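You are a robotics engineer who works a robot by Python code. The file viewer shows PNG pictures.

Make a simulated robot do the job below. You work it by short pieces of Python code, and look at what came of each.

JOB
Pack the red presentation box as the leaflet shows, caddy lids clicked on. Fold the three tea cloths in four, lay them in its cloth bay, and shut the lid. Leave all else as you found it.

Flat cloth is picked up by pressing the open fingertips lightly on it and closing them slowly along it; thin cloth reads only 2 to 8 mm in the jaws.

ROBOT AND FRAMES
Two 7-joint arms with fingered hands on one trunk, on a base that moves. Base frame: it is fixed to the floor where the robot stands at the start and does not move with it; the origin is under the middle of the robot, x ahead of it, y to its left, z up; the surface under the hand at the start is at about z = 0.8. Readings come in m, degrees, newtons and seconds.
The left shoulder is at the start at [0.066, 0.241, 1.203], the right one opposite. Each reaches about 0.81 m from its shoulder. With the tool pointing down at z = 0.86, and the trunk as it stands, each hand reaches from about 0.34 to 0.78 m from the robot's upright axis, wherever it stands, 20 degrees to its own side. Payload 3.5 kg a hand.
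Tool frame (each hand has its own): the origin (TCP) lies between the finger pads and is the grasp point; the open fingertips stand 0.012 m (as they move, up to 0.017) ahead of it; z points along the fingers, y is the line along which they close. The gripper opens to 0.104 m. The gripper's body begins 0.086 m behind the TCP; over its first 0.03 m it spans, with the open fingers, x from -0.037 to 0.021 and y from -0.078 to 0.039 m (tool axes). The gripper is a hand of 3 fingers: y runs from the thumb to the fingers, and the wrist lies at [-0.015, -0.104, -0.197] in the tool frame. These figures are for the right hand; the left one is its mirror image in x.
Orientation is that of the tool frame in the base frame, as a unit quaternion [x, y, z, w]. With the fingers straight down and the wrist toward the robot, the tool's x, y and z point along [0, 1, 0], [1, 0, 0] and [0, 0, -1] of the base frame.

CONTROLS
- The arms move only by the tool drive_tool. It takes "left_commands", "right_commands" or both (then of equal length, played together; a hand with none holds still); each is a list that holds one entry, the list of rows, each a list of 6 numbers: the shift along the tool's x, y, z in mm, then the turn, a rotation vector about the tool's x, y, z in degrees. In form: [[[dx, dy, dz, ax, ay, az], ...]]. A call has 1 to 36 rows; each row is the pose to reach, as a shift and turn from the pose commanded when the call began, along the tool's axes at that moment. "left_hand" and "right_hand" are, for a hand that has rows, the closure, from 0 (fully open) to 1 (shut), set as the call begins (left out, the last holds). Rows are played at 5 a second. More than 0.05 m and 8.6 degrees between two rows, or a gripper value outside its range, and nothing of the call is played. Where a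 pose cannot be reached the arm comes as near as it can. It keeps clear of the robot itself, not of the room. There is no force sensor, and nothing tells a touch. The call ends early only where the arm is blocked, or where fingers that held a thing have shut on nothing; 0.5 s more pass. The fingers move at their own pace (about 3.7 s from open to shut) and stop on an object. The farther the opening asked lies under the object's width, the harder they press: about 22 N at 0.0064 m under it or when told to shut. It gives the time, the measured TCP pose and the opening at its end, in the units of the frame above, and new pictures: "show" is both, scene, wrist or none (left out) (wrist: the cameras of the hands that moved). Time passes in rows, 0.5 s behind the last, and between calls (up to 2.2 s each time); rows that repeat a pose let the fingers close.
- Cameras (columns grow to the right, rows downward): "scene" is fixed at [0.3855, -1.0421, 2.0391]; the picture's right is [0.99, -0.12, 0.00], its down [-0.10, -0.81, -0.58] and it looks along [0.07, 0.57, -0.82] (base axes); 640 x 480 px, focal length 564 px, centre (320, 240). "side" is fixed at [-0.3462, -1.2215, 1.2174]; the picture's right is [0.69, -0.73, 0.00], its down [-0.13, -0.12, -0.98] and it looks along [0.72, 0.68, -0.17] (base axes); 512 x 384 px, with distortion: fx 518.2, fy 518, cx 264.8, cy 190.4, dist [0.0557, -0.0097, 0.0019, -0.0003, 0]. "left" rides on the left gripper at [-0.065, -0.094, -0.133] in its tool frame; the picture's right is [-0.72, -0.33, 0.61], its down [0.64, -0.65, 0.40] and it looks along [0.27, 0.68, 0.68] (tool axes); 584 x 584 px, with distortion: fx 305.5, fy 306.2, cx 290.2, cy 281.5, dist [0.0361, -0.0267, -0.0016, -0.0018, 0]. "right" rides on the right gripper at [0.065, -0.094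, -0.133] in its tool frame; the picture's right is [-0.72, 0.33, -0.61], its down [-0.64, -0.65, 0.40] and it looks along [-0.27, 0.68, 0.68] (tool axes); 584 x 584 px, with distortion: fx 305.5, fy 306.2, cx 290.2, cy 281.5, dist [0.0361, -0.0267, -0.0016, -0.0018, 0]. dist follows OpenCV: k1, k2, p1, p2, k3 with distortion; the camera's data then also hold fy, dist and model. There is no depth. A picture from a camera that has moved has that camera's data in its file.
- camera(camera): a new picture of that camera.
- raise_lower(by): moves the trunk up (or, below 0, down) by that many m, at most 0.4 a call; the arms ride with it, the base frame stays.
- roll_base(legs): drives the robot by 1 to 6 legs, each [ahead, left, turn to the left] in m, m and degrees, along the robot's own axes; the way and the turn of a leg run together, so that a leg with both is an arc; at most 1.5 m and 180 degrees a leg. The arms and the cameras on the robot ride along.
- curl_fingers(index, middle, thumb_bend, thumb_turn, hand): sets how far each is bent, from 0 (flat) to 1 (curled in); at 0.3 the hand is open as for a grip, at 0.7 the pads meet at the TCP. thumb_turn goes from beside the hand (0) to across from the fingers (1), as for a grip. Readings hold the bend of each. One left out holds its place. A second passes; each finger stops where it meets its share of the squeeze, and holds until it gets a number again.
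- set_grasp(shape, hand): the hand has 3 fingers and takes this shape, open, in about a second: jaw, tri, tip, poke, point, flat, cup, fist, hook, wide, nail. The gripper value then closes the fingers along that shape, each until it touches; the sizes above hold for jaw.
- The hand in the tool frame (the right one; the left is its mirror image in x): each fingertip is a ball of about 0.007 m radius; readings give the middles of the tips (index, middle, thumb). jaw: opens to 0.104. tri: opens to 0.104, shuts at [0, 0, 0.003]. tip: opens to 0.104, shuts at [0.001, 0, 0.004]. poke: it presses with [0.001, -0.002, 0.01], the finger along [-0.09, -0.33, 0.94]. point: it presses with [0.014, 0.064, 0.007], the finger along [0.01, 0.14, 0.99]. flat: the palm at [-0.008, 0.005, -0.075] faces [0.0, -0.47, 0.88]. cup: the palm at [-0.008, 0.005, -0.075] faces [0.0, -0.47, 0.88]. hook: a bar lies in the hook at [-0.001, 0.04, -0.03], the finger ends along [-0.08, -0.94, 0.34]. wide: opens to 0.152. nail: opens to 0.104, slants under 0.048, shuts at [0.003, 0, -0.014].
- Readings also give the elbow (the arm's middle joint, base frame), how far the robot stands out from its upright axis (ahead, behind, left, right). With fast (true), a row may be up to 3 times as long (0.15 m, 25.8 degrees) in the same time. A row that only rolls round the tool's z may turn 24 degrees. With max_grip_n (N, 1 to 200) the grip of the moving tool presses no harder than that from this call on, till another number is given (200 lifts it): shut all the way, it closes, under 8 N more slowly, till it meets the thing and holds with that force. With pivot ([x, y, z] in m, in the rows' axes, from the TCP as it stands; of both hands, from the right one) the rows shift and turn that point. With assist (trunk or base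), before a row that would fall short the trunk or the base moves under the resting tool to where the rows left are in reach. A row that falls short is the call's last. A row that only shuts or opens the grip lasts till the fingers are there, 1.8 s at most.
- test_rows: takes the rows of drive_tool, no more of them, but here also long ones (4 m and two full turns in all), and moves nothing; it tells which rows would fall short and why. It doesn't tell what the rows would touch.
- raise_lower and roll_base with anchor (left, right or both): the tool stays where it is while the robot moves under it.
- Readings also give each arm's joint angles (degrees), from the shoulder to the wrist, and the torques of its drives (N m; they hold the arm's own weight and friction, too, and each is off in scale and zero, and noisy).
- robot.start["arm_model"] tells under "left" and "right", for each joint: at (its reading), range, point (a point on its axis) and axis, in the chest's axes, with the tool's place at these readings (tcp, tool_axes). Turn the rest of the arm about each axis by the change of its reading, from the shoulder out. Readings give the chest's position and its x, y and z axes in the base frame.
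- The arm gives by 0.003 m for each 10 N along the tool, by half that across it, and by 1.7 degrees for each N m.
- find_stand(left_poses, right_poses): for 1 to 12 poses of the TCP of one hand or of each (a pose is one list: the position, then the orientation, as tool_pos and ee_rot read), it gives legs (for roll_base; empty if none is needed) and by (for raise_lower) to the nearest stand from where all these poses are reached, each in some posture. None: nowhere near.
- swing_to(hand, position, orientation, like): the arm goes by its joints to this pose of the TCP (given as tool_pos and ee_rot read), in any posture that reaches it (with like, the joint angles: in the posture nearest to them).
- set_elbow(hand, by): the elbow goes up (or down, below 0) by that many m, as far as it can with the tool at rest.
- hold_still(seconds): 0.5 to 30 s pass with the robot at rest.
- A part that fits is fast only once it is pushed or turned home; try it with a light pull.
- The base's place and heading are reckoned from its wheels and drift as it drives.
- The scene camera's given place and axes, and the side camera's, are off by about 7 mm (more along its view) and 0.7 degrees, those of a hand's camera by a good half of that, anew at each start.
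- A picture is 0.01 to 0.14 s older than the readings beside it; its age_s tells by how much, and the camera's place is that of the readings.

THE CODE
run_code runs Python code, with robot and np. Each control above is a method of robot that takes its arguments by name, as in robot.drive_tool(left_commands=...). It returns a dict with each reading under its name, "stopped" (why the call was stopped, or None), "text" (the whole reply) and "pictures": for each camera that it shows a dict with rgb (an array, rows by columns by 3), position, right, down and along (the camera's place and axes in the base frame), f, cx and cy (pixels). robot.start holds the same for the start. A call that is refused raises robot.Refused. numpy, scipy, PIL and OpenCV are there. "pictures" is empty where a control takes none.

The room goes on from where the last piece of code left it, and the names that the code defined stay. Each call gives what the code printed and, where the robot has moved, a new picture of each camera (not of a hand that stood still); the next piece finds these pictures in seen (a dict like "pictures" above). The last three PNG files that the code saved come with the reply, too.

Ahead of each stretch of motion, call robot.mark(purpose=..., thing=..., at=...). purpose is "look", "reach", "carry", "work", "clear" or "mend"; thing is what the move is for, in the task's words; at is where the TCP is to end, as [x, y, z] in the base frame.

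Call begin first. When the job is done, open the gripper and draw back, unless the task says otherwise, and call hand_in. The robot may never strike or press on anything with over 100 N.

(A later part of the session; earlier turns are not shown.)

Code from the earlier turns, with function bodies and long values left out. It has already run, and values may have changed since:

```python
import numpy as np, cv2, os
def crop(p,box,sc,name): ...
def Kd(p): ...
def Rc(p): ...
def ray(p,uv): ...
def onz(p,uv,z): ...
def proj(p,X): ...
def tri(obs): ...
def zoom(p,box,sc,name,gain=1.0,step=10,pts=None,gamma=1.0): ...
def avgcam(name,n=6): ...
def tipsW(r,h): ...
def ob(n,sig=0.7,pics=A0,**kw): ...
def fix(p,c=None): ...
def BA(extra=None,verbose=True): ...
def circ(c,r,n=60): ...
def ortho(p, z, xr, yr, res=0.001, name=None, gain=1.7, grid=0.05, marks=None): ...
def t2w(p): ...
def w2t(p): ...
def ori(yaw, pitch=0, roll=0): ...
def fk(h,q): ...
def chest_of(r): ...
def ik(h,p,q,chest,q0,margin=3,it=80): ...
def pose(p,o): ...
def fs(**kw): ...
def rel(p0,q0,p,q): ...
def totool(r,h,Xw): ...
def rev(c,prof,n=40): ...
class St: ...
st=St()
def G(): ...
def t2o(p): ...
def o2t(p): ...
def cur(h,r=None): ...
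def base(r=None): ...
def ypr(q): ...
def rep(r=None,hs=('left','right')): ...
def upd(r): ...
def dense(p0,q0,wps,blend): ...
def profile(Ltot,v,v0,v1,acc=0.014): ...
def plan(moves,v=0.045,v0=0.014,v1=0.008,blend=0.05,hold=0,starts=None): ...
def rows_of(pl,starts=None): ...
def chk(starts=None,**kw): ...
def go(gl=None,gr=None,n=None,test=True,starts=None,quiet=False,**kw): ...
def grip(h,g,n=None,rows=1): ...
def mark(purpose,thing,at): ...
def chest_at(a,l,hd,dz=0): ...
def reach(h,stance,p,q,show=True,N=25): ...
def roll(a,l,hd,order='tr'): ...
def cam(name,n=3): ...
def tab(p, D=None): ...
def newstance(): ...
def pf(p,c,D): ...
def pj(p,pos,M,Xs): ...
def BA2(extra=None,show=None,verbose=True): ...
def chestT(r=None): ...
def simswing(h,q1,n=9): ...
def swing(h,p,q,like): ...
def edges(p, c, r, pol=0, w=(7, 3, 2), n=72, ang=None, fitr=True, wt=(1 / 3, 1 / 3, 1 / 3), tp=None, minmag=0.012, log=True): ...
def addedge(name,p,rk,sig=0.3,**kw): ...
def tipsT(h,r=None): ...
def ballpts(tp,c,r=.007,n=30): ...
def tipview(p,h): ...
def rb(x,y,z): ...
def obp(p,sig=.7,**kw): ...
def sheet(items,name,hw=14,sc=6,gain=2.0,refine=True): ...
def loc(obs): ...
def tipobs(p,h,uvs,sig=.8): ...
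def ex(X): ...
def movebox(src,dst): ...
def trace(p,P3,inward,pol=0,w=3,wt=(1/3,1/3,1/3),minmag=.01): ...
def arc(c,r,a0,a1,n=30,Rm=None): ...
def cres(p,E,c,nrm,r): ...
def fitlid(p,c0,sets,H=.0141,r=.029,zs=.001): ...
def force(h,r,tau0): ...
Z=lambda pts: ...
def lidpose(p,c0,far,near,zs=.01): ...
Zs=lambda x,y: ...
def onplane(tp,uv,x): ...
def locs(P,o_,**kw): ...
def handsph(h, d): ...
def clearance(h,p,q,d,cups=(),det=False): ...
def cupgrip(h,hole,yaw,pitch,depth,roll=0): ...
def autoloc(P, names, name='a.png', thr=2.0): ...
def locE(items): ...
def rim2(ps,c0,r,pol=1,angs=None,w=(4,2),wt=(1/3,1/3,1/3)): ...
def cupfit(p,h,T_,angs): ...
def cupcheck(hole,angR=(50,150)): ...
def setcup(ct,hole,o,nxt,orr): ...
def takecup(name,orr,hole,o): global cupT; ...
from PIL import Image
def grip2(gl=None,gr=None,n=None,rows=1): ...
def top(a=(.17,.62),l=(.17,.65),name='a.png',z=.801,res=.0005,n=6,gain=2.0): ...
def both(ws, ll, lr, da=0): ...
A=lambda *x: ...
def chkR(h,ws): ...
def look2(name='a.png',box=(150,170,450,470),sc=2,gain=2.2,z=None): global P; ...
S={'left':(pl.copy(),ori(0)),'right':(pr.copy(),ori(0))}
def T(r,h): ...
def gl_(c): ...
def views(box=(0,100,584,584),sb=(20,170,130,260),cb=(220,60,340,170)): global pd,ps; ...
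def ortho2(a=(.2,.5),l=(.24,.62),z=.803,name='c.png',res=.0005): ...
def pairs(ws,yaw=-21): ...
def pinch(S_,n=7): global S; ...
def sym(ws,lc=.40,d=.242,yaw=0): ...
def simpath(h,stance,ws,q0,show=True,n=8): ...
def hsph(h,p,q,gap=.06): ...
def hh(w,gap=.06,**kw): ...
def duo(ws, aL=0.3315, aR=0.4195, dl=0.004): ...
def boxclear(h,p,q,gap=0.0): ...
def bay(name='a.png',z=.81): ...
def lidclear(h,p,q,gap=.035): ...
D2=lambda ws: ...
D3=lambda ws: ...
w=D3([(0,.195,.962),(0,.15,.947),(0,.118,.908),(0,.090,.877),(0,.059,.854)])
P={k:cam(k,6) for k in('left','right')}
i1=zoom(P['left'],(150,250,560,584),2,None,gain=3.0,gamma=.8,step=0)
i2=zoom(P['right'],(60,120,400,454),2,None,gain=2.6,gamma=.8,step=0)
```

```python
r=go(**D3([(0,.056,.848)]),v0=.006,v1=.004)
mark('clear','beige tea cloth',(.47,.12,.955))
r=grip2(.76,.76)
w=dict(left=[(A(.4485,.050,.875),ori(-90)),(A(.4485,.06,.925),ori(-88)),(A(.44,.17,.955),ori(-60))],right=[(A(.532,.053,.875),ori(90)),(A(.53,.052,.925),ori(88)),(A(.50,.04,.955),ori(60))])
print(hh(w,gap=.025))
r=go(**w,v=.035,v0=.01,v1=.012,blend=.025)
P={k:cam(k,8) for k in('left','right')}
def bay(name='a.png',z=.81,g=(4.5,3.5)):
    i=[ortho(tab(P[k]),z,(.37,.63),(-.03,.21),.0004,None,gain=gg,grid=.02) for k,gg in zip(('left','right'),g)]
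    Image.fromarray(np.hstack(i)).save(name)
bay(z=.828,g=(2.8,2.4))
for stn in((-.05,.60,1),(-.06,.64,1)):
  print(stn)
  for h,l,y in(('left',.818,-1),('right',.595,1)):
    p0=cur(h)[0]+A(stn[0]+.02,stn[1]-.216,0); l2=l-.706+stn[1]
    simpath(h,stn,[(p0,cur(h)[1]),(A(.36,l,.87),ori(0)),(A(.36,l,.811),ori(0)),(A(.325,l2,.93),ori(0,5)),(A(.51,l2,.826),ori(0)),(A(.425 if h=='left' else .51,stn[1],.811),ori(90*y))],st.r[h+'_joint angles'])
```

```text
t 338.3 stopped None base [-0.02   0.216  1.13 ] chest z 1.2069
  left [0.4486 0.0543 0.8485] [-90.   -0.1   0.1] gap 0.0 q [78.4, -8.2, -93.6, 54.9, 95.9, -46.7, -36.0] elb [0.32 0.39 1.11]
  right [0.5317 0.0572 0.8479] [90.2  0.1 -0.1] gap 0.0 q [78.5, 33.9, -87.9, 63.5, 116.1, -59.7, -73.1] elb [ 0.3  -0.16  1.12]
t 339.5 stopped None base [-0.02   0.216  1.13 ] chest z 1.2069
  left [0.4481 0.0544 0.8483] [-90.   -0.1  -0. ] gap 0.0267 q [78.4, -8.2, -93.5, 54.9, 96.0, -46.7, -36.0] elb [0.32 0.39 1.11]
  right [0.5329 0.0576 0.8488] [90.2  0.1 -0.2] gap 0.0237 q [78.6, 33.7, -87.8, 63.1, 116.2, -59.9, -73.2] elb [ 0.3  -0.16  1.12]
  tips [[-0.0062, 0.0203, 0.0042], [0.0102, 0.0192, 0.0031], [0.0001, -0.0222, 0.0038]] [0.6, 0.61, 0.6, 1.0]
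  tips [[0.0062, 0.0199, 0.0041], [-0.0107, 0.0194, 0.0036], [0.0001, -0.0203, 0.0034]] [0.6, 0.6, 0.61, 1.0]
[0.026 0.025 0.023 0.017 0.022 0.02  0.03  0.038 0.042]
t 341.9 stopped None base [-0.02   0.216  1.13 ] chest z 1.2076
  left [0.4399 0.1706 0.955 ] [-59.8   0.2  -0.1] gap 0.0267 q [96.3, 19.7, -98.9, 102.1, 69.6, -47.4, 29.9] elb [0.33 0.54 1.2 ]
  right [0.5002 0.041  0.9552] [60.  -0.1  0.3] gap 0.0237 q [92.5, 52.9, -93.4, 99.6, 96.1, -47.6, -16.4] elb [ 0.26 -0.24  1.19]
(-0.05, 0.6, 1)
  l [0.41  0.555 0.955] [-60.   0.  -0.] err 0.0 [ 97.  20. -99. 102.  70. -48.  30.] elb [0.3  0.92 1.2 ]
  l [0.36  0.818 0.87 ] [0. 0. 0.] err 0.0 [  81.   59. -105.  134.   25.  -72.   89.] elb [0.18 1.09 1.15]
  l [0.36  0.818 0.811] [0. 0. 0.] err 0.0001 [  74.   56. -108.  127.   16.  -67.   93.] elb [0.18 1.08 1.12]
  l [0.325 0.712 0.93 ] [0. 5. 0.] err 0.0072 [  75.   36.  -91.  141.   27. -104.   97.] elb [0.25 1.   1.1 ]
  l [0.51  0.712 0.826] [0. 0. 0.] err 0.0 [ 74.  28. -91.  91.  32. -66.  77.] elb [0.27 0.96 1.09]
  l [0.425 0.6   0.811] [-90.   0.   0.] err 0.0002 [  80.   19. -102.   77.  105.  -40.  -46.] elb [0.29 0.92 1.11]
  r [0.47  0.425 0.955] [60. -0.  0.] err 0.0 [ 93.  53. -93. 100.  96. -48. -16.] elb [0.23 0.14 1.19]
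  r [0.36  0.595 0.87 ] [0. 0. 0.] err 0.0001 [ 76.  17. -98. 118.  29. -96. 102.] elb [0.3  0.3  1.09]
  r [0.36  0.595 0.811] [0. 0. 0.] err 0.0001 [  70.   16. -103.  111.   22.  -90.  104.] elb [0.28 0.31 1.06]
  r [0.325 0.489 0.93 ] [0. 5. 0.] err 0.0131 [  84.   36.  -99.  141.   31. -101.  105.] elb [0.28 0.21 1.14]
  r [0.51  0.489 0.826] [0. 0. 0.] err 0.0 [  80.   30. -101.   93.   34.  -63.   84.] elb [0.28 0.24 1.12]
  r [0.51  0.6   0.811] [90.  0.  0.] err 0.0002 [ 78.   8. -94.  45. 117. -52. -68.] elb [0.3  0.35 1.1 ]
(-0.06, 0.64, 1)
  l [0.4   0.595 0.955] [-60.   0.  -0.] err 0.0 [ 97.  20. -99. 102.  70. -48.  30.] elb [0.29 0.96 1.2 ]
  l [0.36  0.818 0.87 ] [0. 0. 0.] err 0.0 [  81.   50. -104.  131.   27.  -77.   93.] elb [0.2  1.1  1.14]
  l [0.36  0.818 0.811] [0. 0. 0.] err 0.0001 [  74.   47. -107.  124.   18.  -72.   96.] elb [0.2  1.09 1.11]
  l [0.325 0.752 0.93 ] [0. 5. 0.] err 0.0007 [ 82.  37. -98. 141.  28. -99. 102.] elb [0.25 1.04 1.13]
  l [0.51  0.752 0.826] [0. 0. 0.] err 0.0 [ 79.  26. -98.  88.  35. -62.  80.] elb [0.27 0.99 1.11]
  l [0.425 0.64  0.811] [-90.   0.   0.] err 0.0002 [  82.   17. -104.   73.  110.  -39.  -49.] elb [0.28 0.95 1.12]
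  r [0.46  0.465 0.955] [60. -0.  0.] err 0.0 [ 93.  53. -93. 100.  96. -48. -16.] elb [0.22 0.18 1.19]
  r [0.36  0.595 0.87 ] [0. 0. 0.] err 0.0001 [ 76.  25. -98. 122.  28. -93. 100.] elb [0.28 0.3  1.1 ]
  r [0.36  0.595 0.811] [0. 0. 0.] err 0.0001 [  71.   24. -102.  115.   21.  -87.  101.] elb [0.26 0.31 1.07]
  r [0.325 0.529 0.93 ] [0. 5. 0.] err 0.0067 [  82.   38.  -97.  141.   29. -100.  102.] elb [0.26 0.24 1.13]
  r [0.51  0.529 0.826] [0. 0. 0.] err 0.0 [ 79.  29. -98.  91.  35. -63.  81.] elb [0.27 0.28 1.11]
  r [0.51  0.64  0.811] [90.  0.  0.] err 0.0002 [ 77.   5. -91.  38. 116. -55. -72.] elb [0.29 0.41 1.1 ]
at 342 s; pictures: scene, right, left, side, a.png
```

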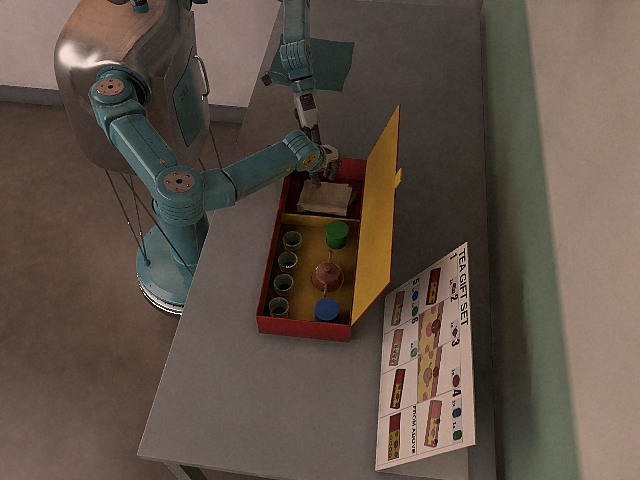

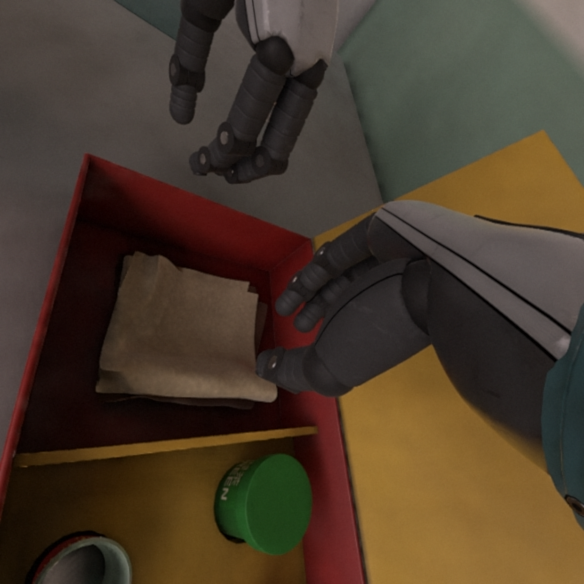

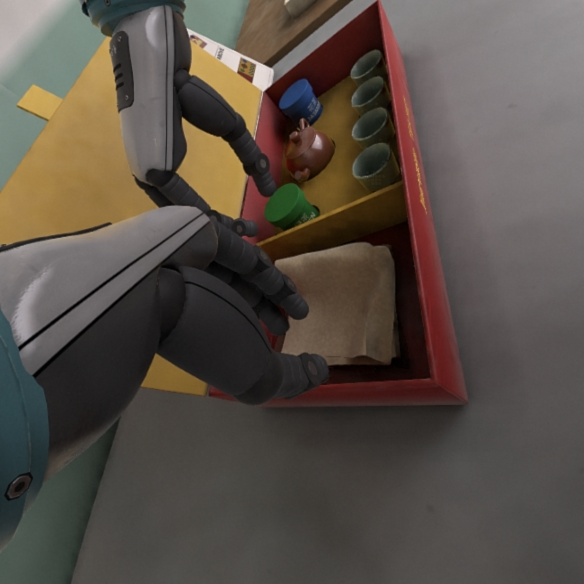

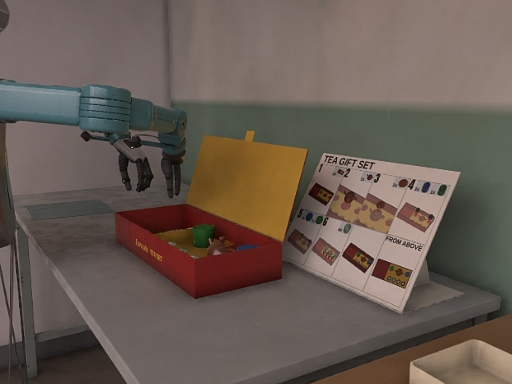

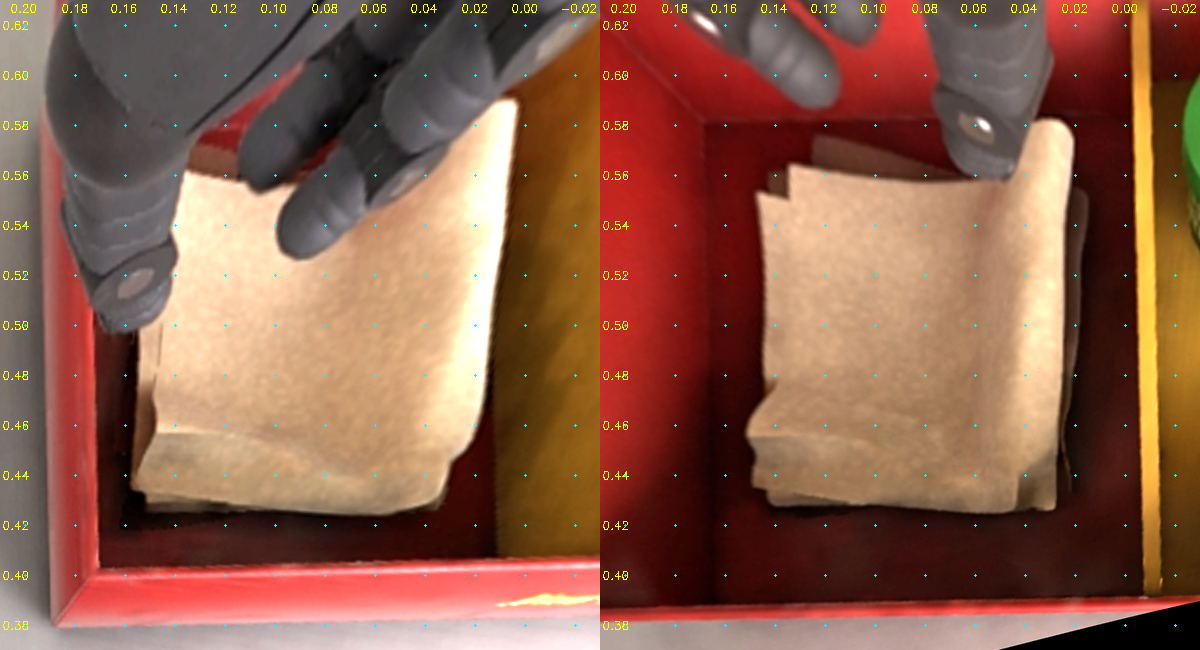

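```python
mark('reach','teal tea cloth',(.36,.706,.812))
roll(-.08,.62,1.1); newstance()
P={k:cam(k,3) for k in('left','right')}
o_=sheet([(P[c],n) for c,ns in dict(left=['te1','te2','FL','BL','LL','BLb'],right=['te1','te2']).items() for n in ns],'a.png')
ortho2(a=(.19,.54),l=(.54,.89),z=.801); ps=top(a=(.18,.55),l=(.52,.9),name='b.png')
```

```text
[[-0.0521, 0.4052, 0.0]]
t 344.7 stopped None base [-0.078  0.615  0.63 ] chest z 1.2076
  left [0.383  0.5665 0.955 ] [-60.3   0.2  -0.1] gap 0.0267 q [96.3, 19.7, -98.9, 102.1, 69.6, -47.4, 29.9] elb [0.28 0.93 1.2 ]
  right [0.4423 0.4361 0.9549] [59.7 -0.1  0.3] gap 0.0237 q [92.4, 53.0, -93.4, 99.6, 96.1, -47.6, -16.5] elb [0.2  0.15 1.19]
at 345 s; pictures: scene, right, left, side, a.png, c.png, b.png
```

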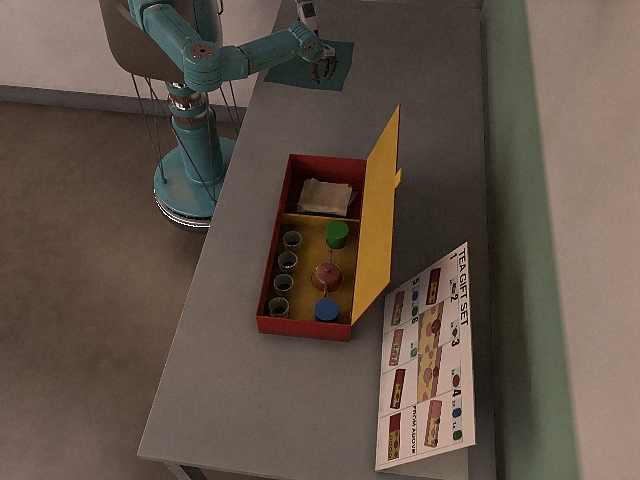

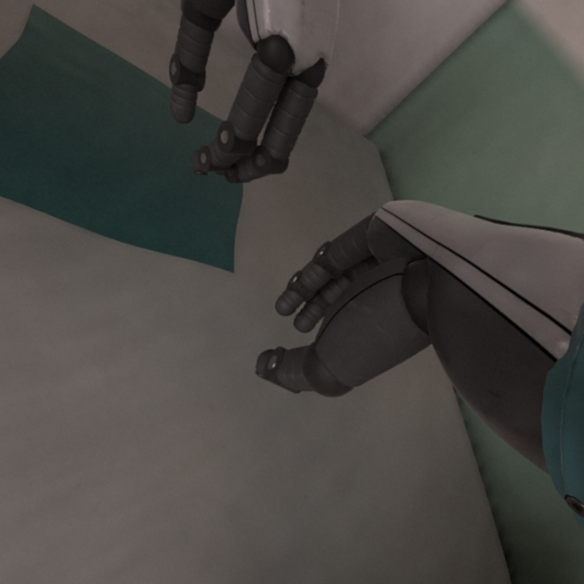

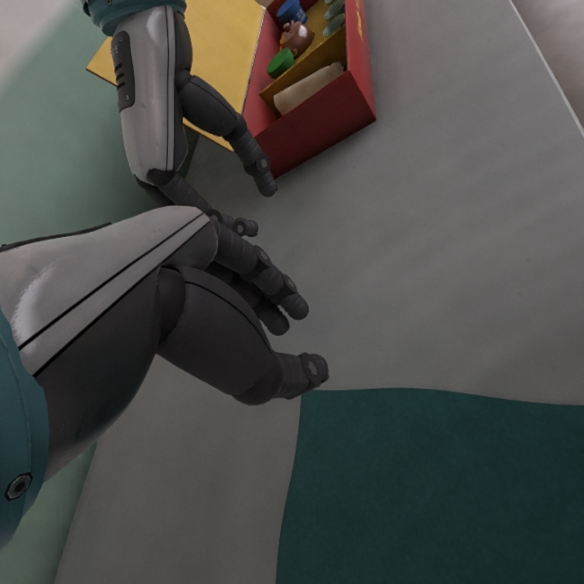

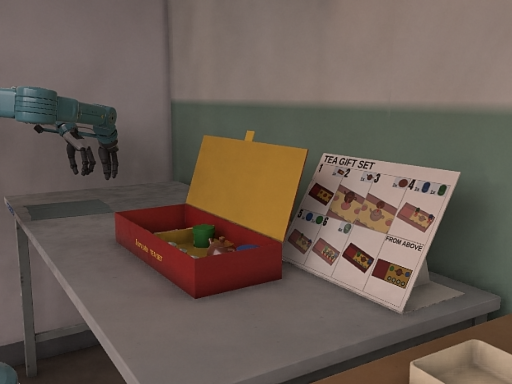

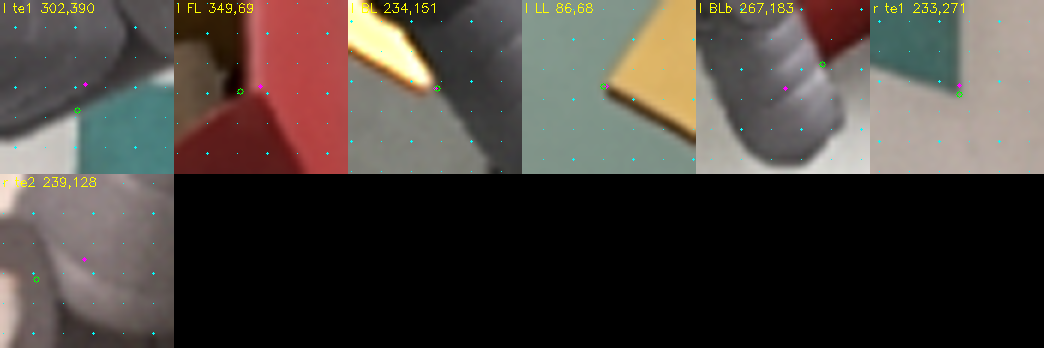

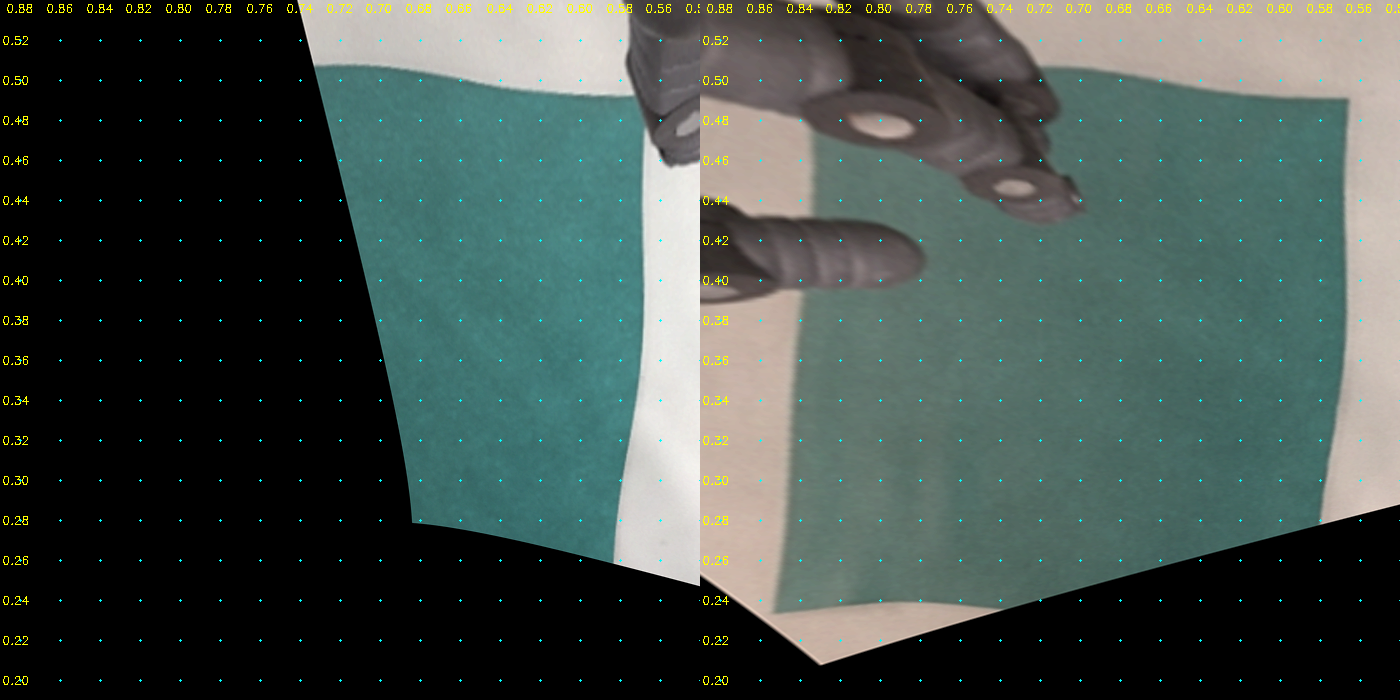

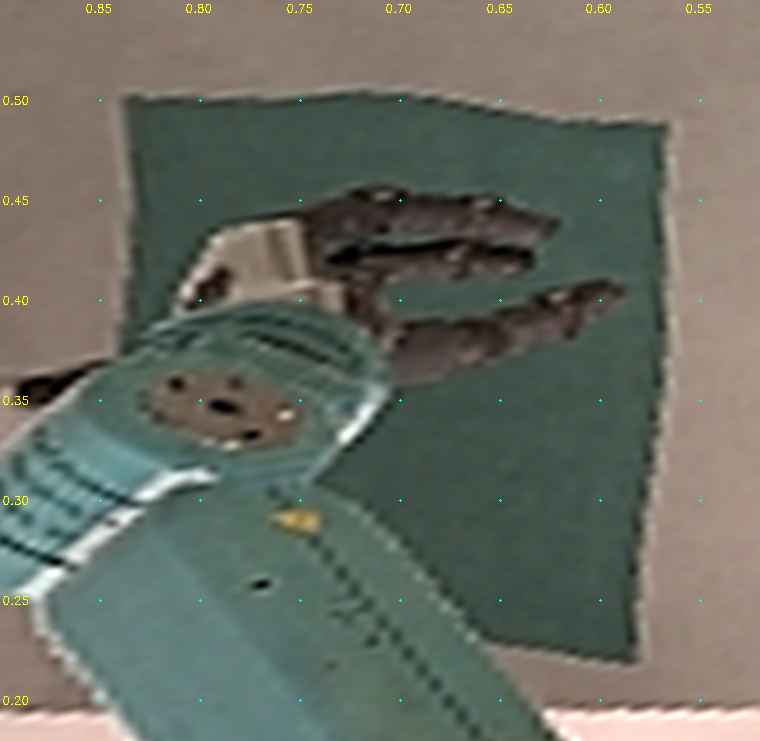

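```python
w=dict(left=[(A(.375,.74,.935),ori(-22)),(A(.3705,.817,.875),ori(-3)),(A(.3705,.817,.828),ori(-3))],right=[(A(.39,.54,.925),ori(20)),(A(.358,.594,.872),ori(-3)),(A(.3575,.594,.828),ori(-3))])
print(hh(w,v=.042,blend=.04)); chk(**w,v=.042,blend=.04)
r=go(**w,v=.042,blend=.04,v1=.01,gl=.52,gr=.52,n=7)
look2(box=(100,100,584,584),sc=1.3,z=.801); ortho2(a=(.19,.54),l=(.54,.89),z=.801)
```

```text
[0.038 0.046 0.058 0.07  0.086 0.104 0.089 0.074 0.059 0.044 0.041 0.041
 0.041]
rows 13 every row is in reach
left fingertips at the last pose, as now bent (base frame): [[0.568, 0.702, 0.824], [0.573, 0.718, 0.825], [0.53, 0.719, 0.825]]
right fingertips at the last pose, as now bent (base frame): [[0.506, 0.5, 0.824], [0.501, 0.484, 0.824], [0.466, 0.505, 0.825]]
t 347.8 stopped None base [-0.078  0.616  0.63 ] chest z 1.2073
  left [0.3702 0.8174 0.8284] [-3.2 -0.1 -0.1] gap 0.0487 q [77.7, 52.7, -105.5, 121.6, 23.0, -63.7, 87.2] elb [0.17 1.08 1.13]
  right [0.3573 0.594  0.8278] [-3.  -0.2 -0. ] gap 0.0479 q [73.8, 18.2, -101.4, 109.9, 26.0, -88.6, 103.1] elb [0.26 0.31 1.08]
at 348 s; pictures: scene, right, left, side, a.png, c.png
```

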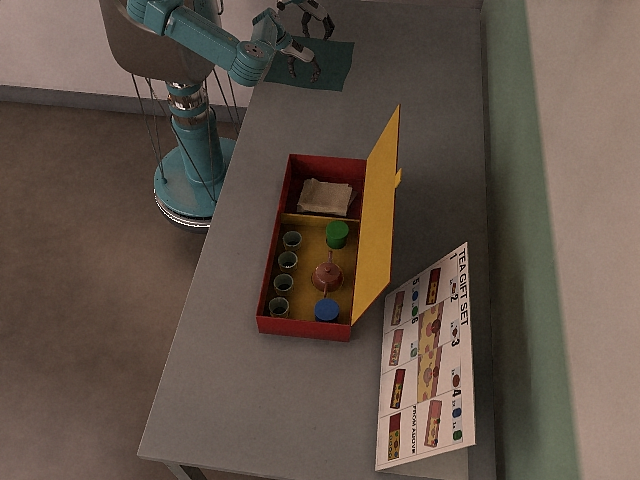

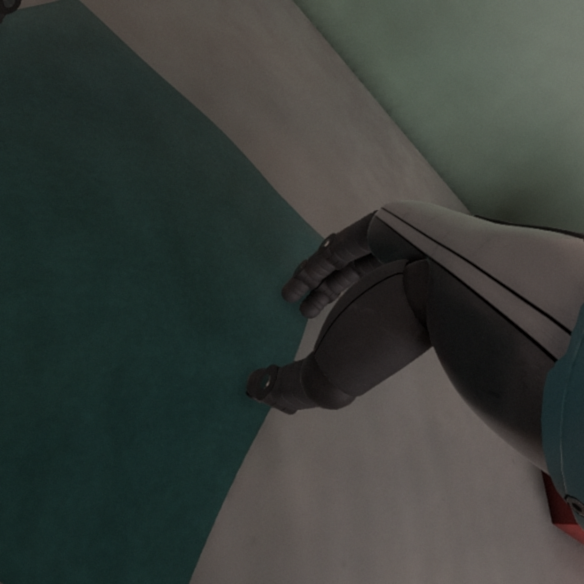

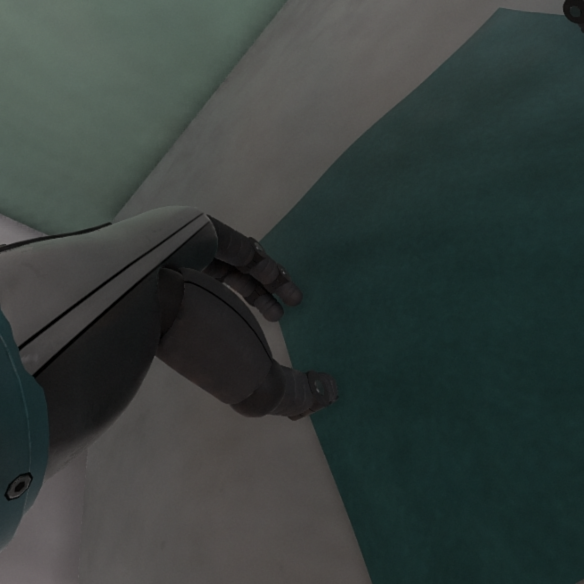

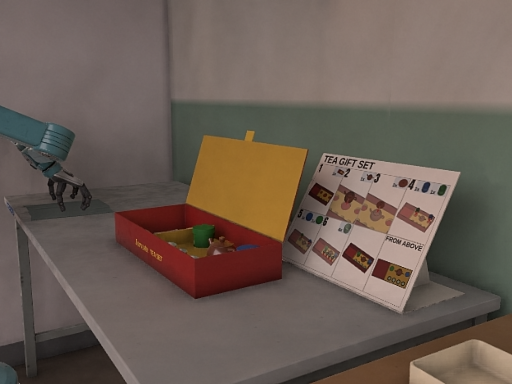

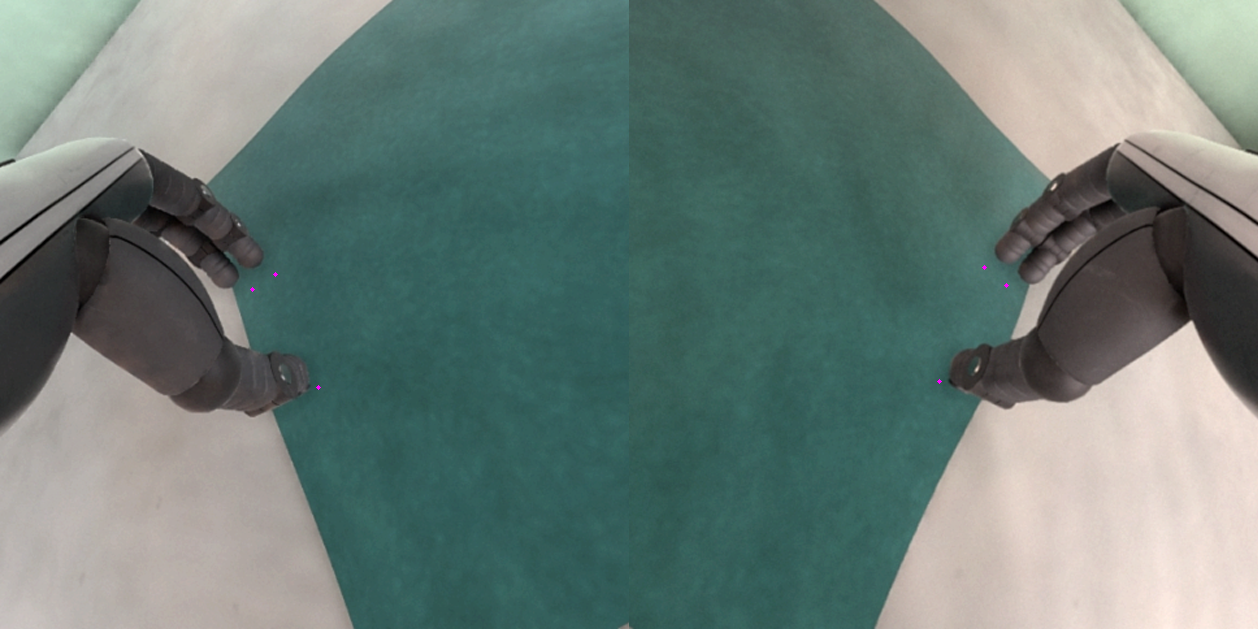

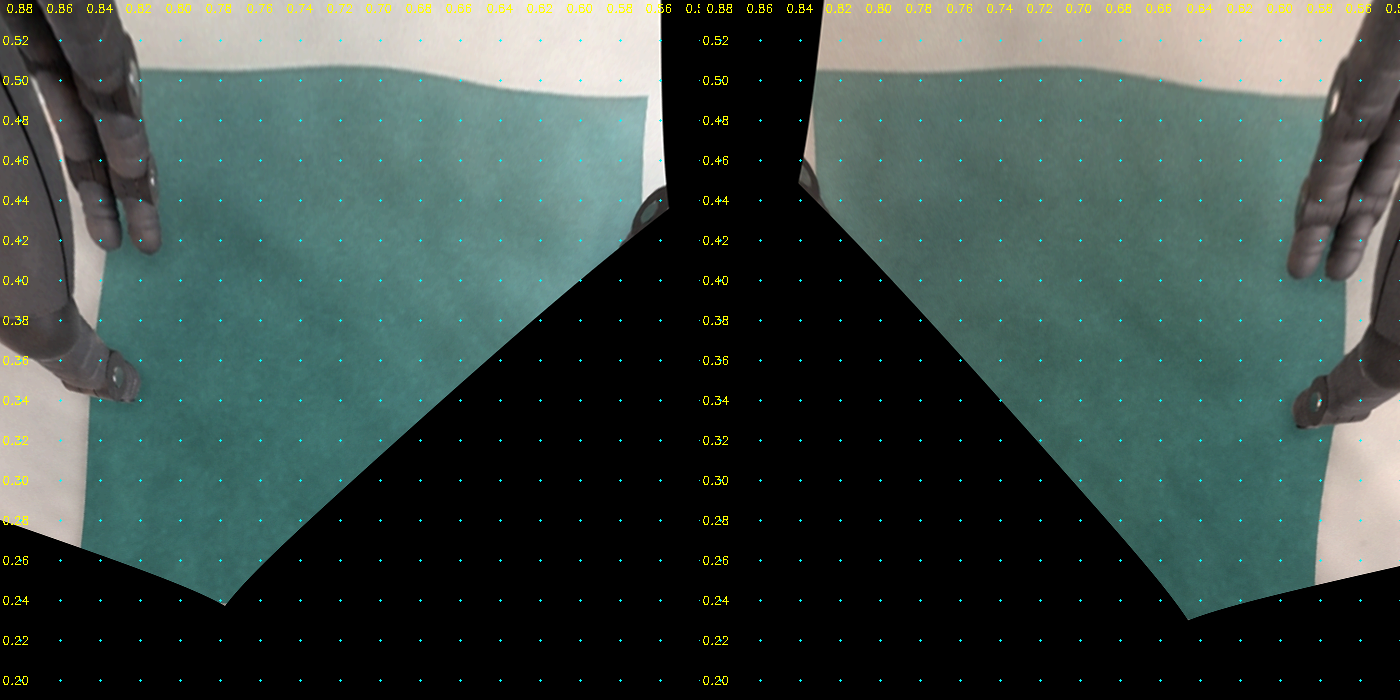

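```python
mark('work','teal tea cloth',(0.3712,0.816,0.8103))
pinch(dict(left=(A(.3712,.816,.8103),ori(-3,.7)),right=(A(.3578,.594,.8103),ori(-3,.7))))
import inspect
```

```text
t 348.8 stopped None base [-0.078  0.616  0.63 ] chest z 1.2075
  left [0.3715 0.8157 0.8121] [-3.   0.6  0.1] gap 0.0489 q [75.0, 51.4, -105.5, 119.3, 19.5, -63.0, 88.8] elb [0.18 1.08 1.12]
  right [0.3582 0.5942 0.8128] [-3.   0.9  0.2] gap 0.0483 q [72.0, 17.9, -102.6, 108.1, 22.9, -87.1, 103.8] elb [0.26 0.31 1.07]
left [0.8086, 0.8086, 0.8088] [ 2.1 -0.5  1.7]
right [0.8093, 0.8094, 0.809] [-0.  -1.4  5.3]
t 351.4 stopped None base [-0.078  0.616  0.63 ] chest z 1.2073
  left [0.3714 0.8154 0.8129] [-3.   0.8 -0. ] gap 0.0 q [75.1, 51.5, -105.5, 119.5, 19.5, -63.1, 88.9] elb [0.18 1.08 1.12]
  right [0.358  0.5948 0.8132] [-2.9  0.9  0.3] gap 0.0 q [72.0, 17.9, -102.5, 108.2, 22.9, -87.1, 103.8] elb [0.26 0.31 1.07]
  tips [[-0.0066, 0.0008, 0.0033], [0.0116, 0.0012, 0.0039], [-0.0003, -0.0142, 0.004]] [0.7, 0.71, 0.68, 1.0]
  tips [[0.0058, 0.0019, 0.0037], [-0.0105, 0.0041, 0.0036], [0.0003, -0.0131, 0.0039]] [0.7, 0.71, 0.69, 1.0]
at 352 s; pictures: scene, right, left, side
```

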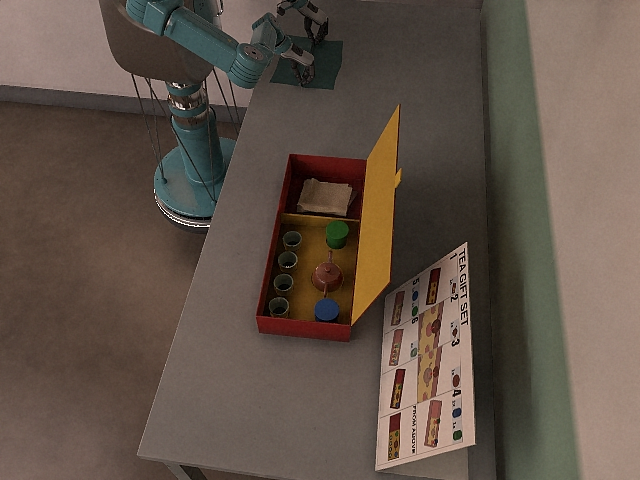

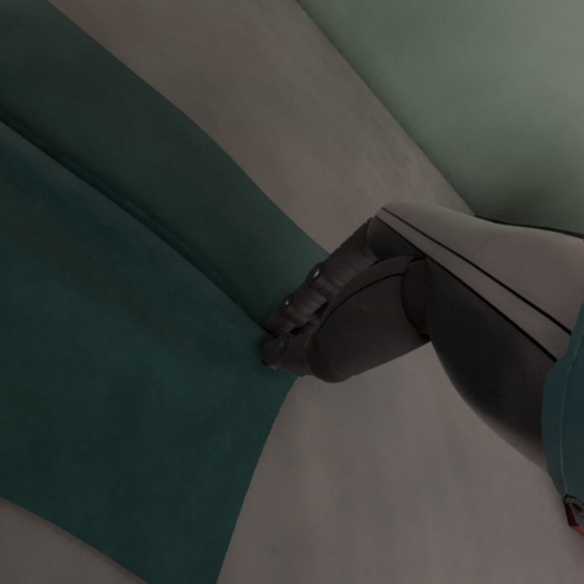

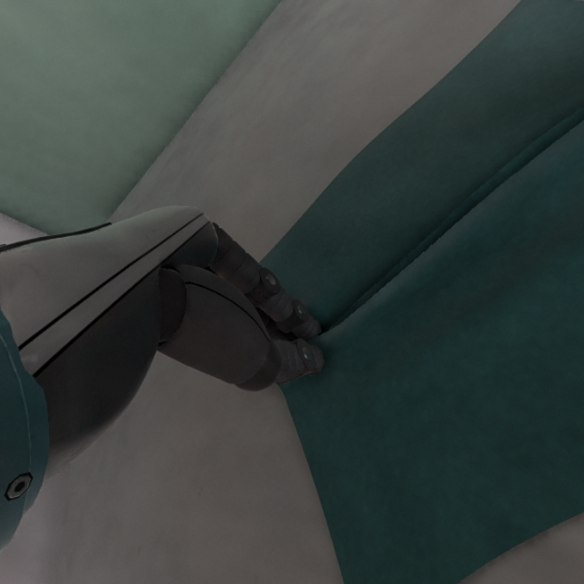

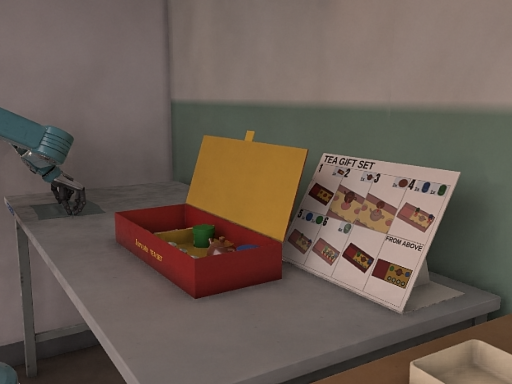

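```python
look2(box=(200,230,420,450),sc=3,gain=3)
print(S)
```

```text
{'left': (array([0.3712, 0.816 , 0.8103]), Rotation.from_matrix(array([[ 5.23359562e-02,  9.98555007e-01,  1.22002579e-02],
                            [ 9.98629535e-01, -5.23320504e-02, -6.39388421e-04],
                            [ 0.00000000e+00,  1.22170008e-02, -9.99925370e-01]]))), 'right': (array([0.3578, 0.594 , 0.8103]), Rotation.from_matrix(array([[ 5.23359562e-02,  9.98555007e-01,  1.22002579e-02],
                            [ 9.98629535e-01, -5.23320504e-02, -6.39388421e-04],
                            [ 0.00000000e+00,  1.22170008e-02, -9.99925370e-01]])))}
at 352 s; pictures: a.png
```

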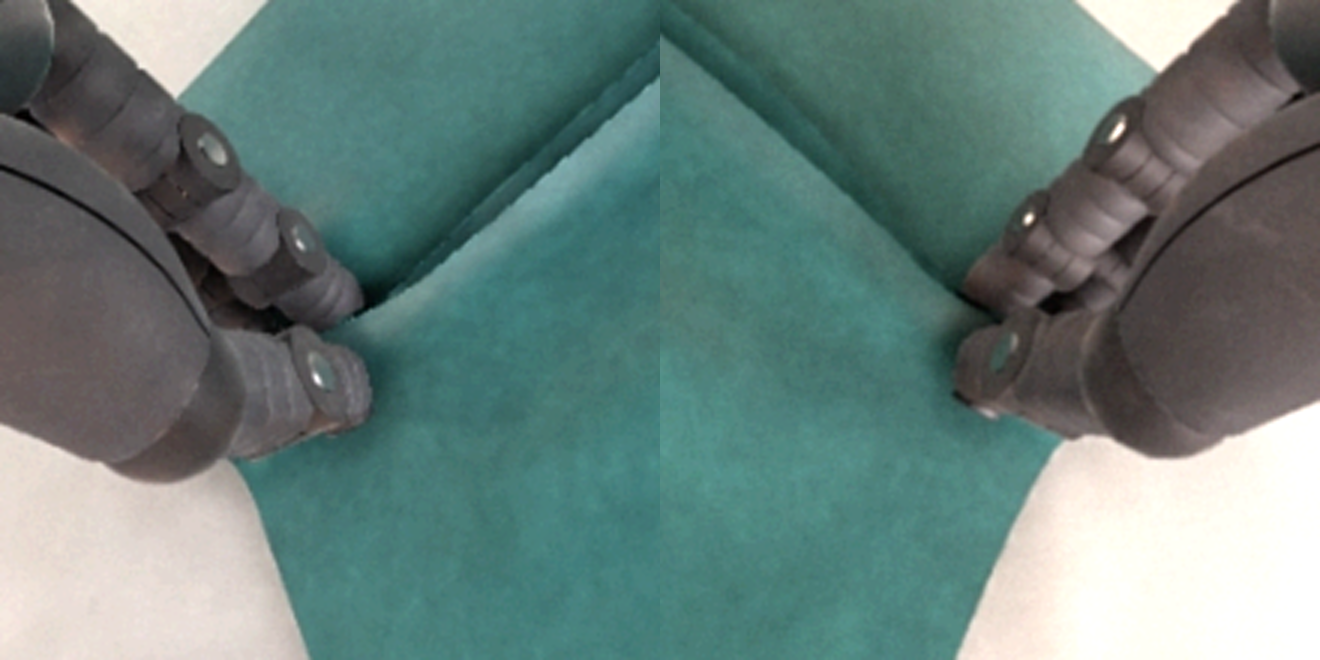

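```python
mark('work','teal tea cloth',(0.362,0.80,0.90))
w=sym([(.3645,.86,.7),(.362,.90,0)],lc=.705,d=.222,yaw=-3)
chk(starts=S,**w,v=.026)
go(starts=S,**w,v=.026,v0=.010,v1=.012,n=10)
for h in('left','right'): print(st.r[h+'_fingertips'])
views(box=(0,100,584,584),sb=(0,130,130,240),cb=(240,0,360,110))
```

```text
rows 6 every row is in reach
left fingertips at the last pose, as now bent (base frame): [[0.546, 0.705, 0.897], [0.552, 0.722, 0.896], [0.534, 0.716, 0.896]]
right fingertips at the last pose, as now bent (base frame): [[0.488, 0.505, 0.896], [0.485, 0.488, 0.896], [0.472, 0.504, 0.896]]
t 353.2 stopped None base [-0.078  0.616  0.63 ] chest z 1.208
  left [0.368  0.8157 0.8998] [-2.9 -0.   0.2] gap 0.0 q [85.8, 55.8, -101.3, 129.6, 33.9, -70.6, 83.3] elb [0.17 1.09 1.16]
  right [0.3558 0.5945 0.9005] [-3.   0.5  0.2] gap 0.0 q [79.5, 19.2, -94.8, 117.6, 33.6, -96.4, 101.3] elb [0.27 0.31 1.11]
[[-0.0071, -0.0002, 0.0023], [0.0116, 0.0012, 0.0039], [-0.0004, -0.0133, 0.0039]]
[[0.0046, 0.0018, 0.0038], [-0.0106, 0.0014, 0.0035], [-0.0014, -0.0137, 0.0043]]
at 353 s; pictures: scene, right, left, side, a.png, b.png
```

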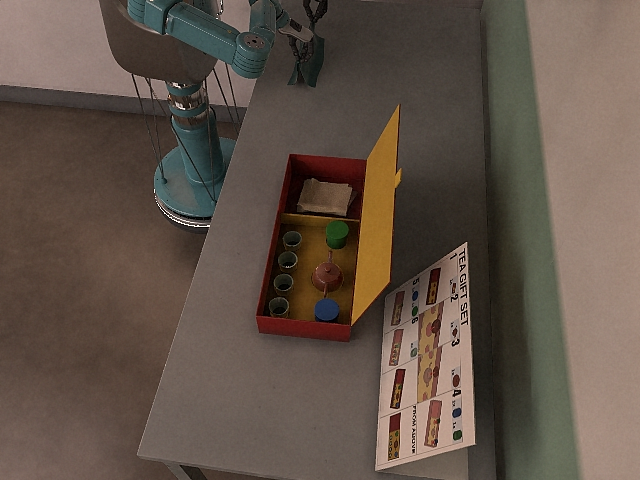

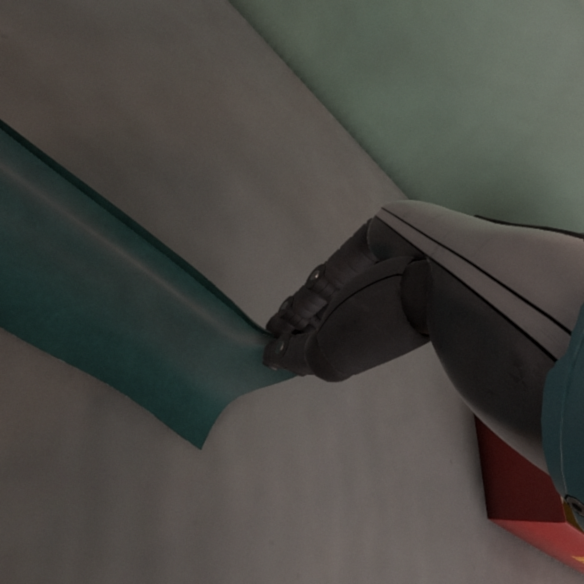

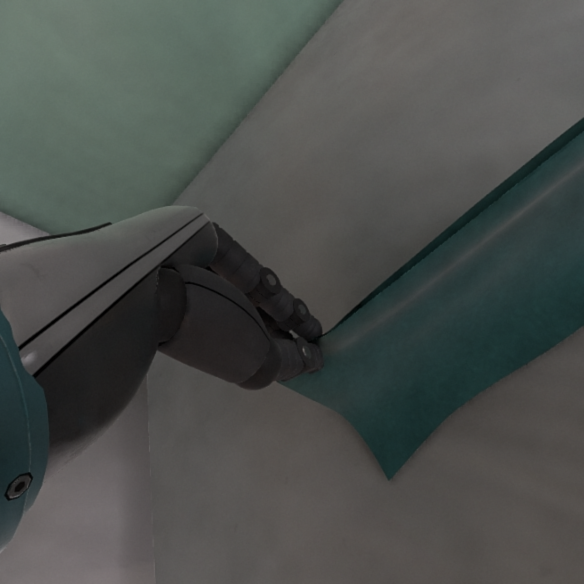

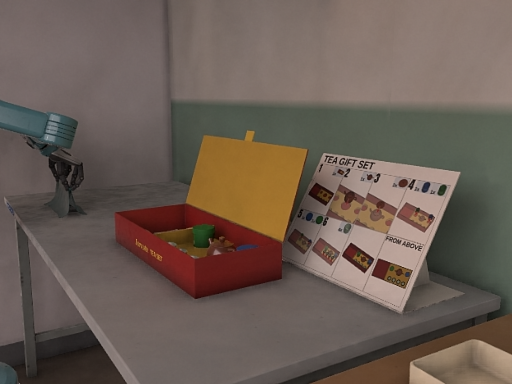

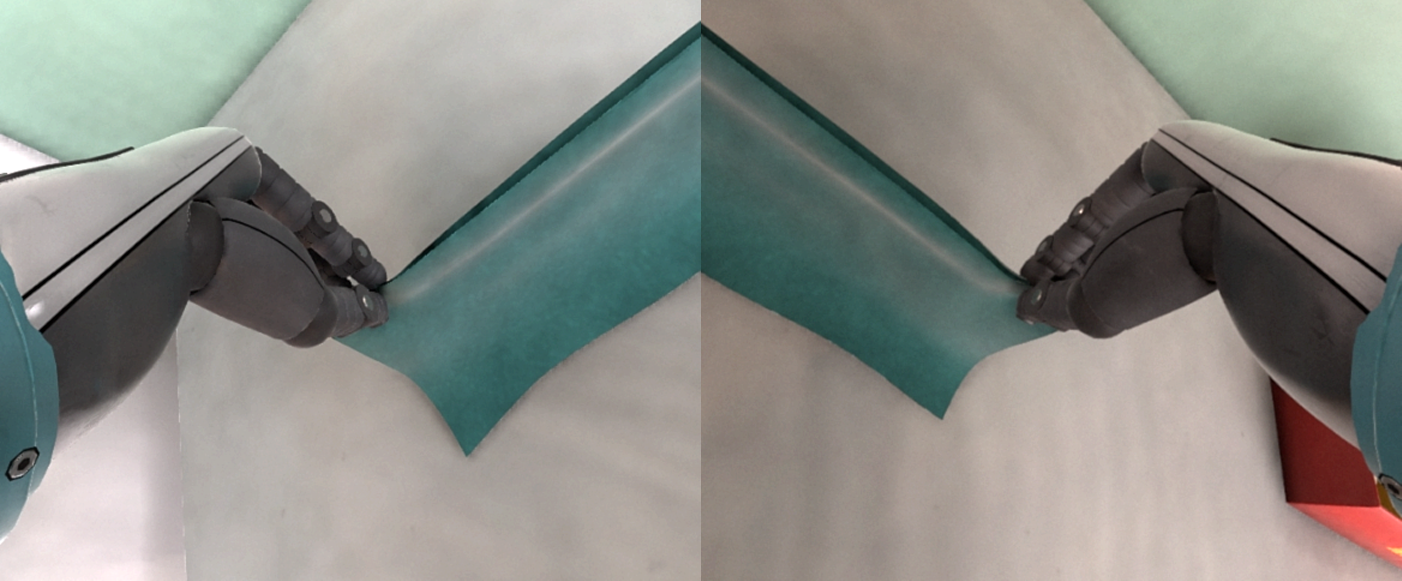

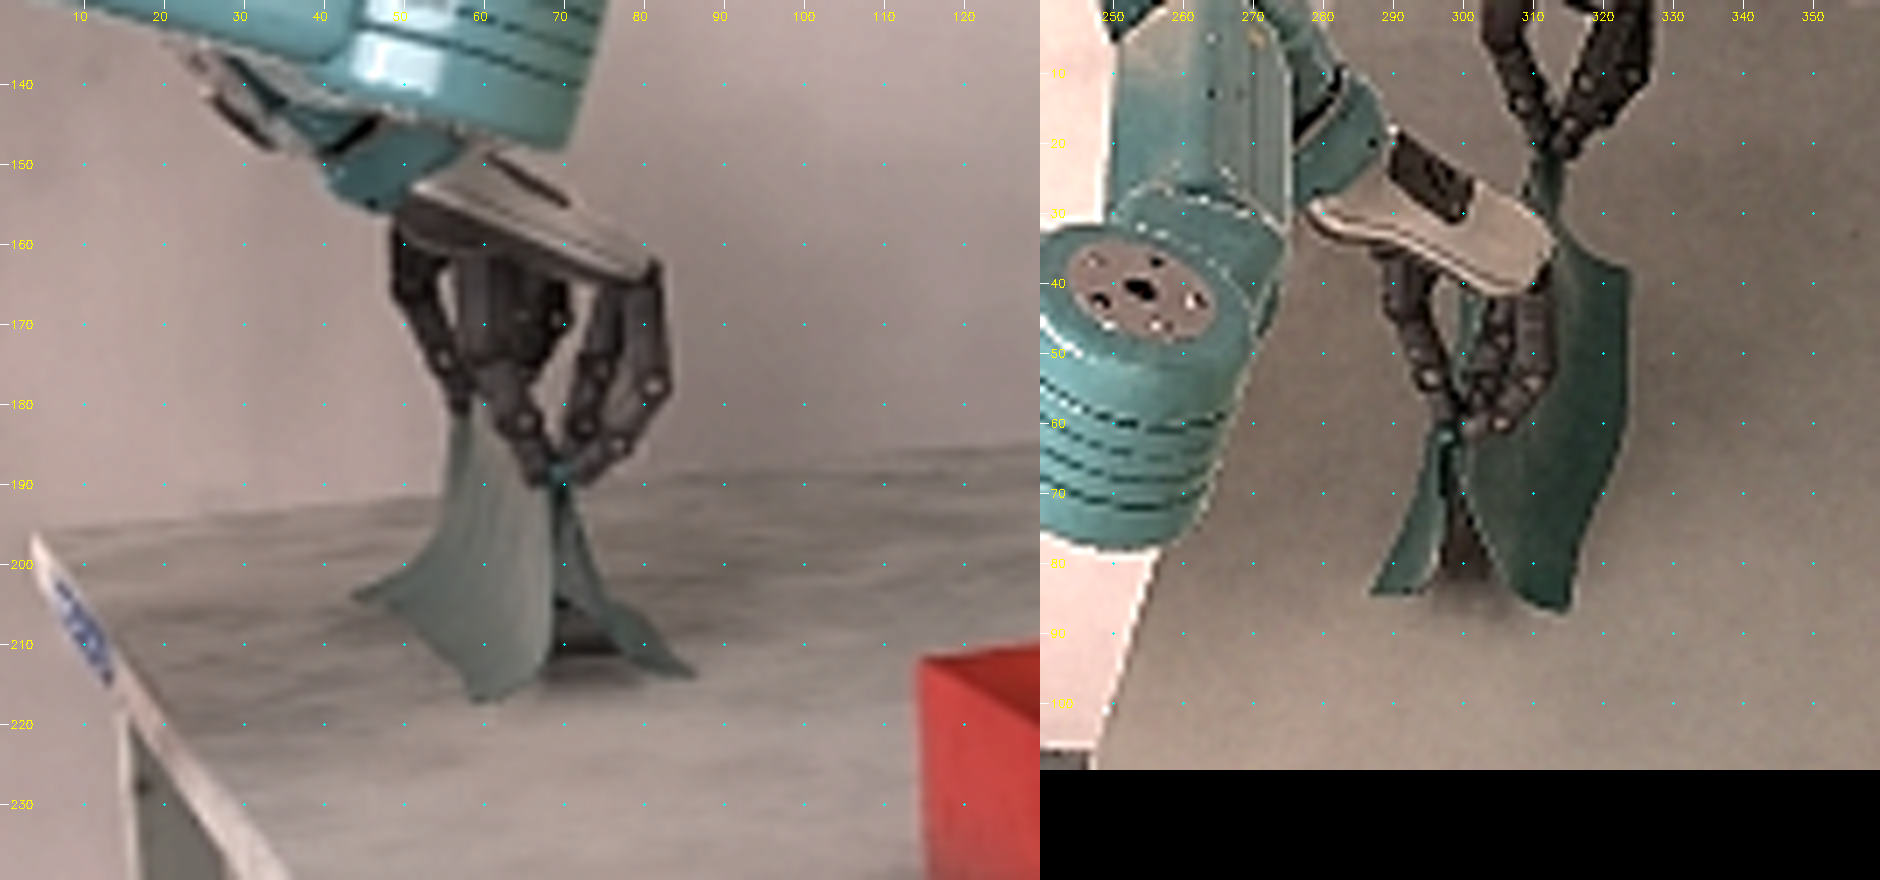

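```python
mark('work','teal tea cloth',(0.32,0.686,0.935))
w1=sym([(.352,.932,0)],lc=.675,d=.222,yaw=-2); w2=sym([(.32,.935,0)],lc=.578,d=.222,yaw=0)
w={h:w1[h]+w2[h] for h in w1}
chk(**w,v=.028)
go(**w,v=.028,v0=.012,v1=.008)
for h in('left','right'): print(st.r[h+'_fingertips'])
views(box=(0,100,584,584),sb=(0,130,130,240),cb=(240,0,360,130))
```

```text
rows 7 every row is in reach
left fingertips at the last pose, as now bent (base frame): [[0.469, 0.592, 0.932], [0.475, 0.611, 0.931], [0.459, 0.603, 0.931]]
right fingertips at the last pose, as now bent (base frame): [[0.422, 0.389, 0.931], [0.419, 0.374, 0.931], [0.406, 0.387, 0.931]]
t 355.3 stopped None base [-0.078  0.616  0.63 ] chest z 1.2067
  left [0.3203 0.6889 0.9347] [ 0.2  0.3 -0.1] gap 0.0 q [87.1, 28.9, -97.2, 133.1, 39.1, -96.7, 103.5] elb [0.26 0.98 1.15]
  right [0.3203 0.4677 0.9355] [-0.3 -0.6 -0.1] gap 0.0 q [83.3, 47.6, -93.3, 140.7, 37.1, -91.6, 94.3] elb [0.21 0.17 1.15]
[[-0.0071, -0.0002, 0.0023], [0.0116, 0.0012, 0.0039], [-0.0004, -0.0133, 0.0039]]
[[0.0046, 0.0018, 0.0038], [-0.0106, 0.0014, 0.0035], [-0.0014, -0.0137, 0.0043]]
at 356 s; pictures: scene, right, left, side, a.png, b.png
```

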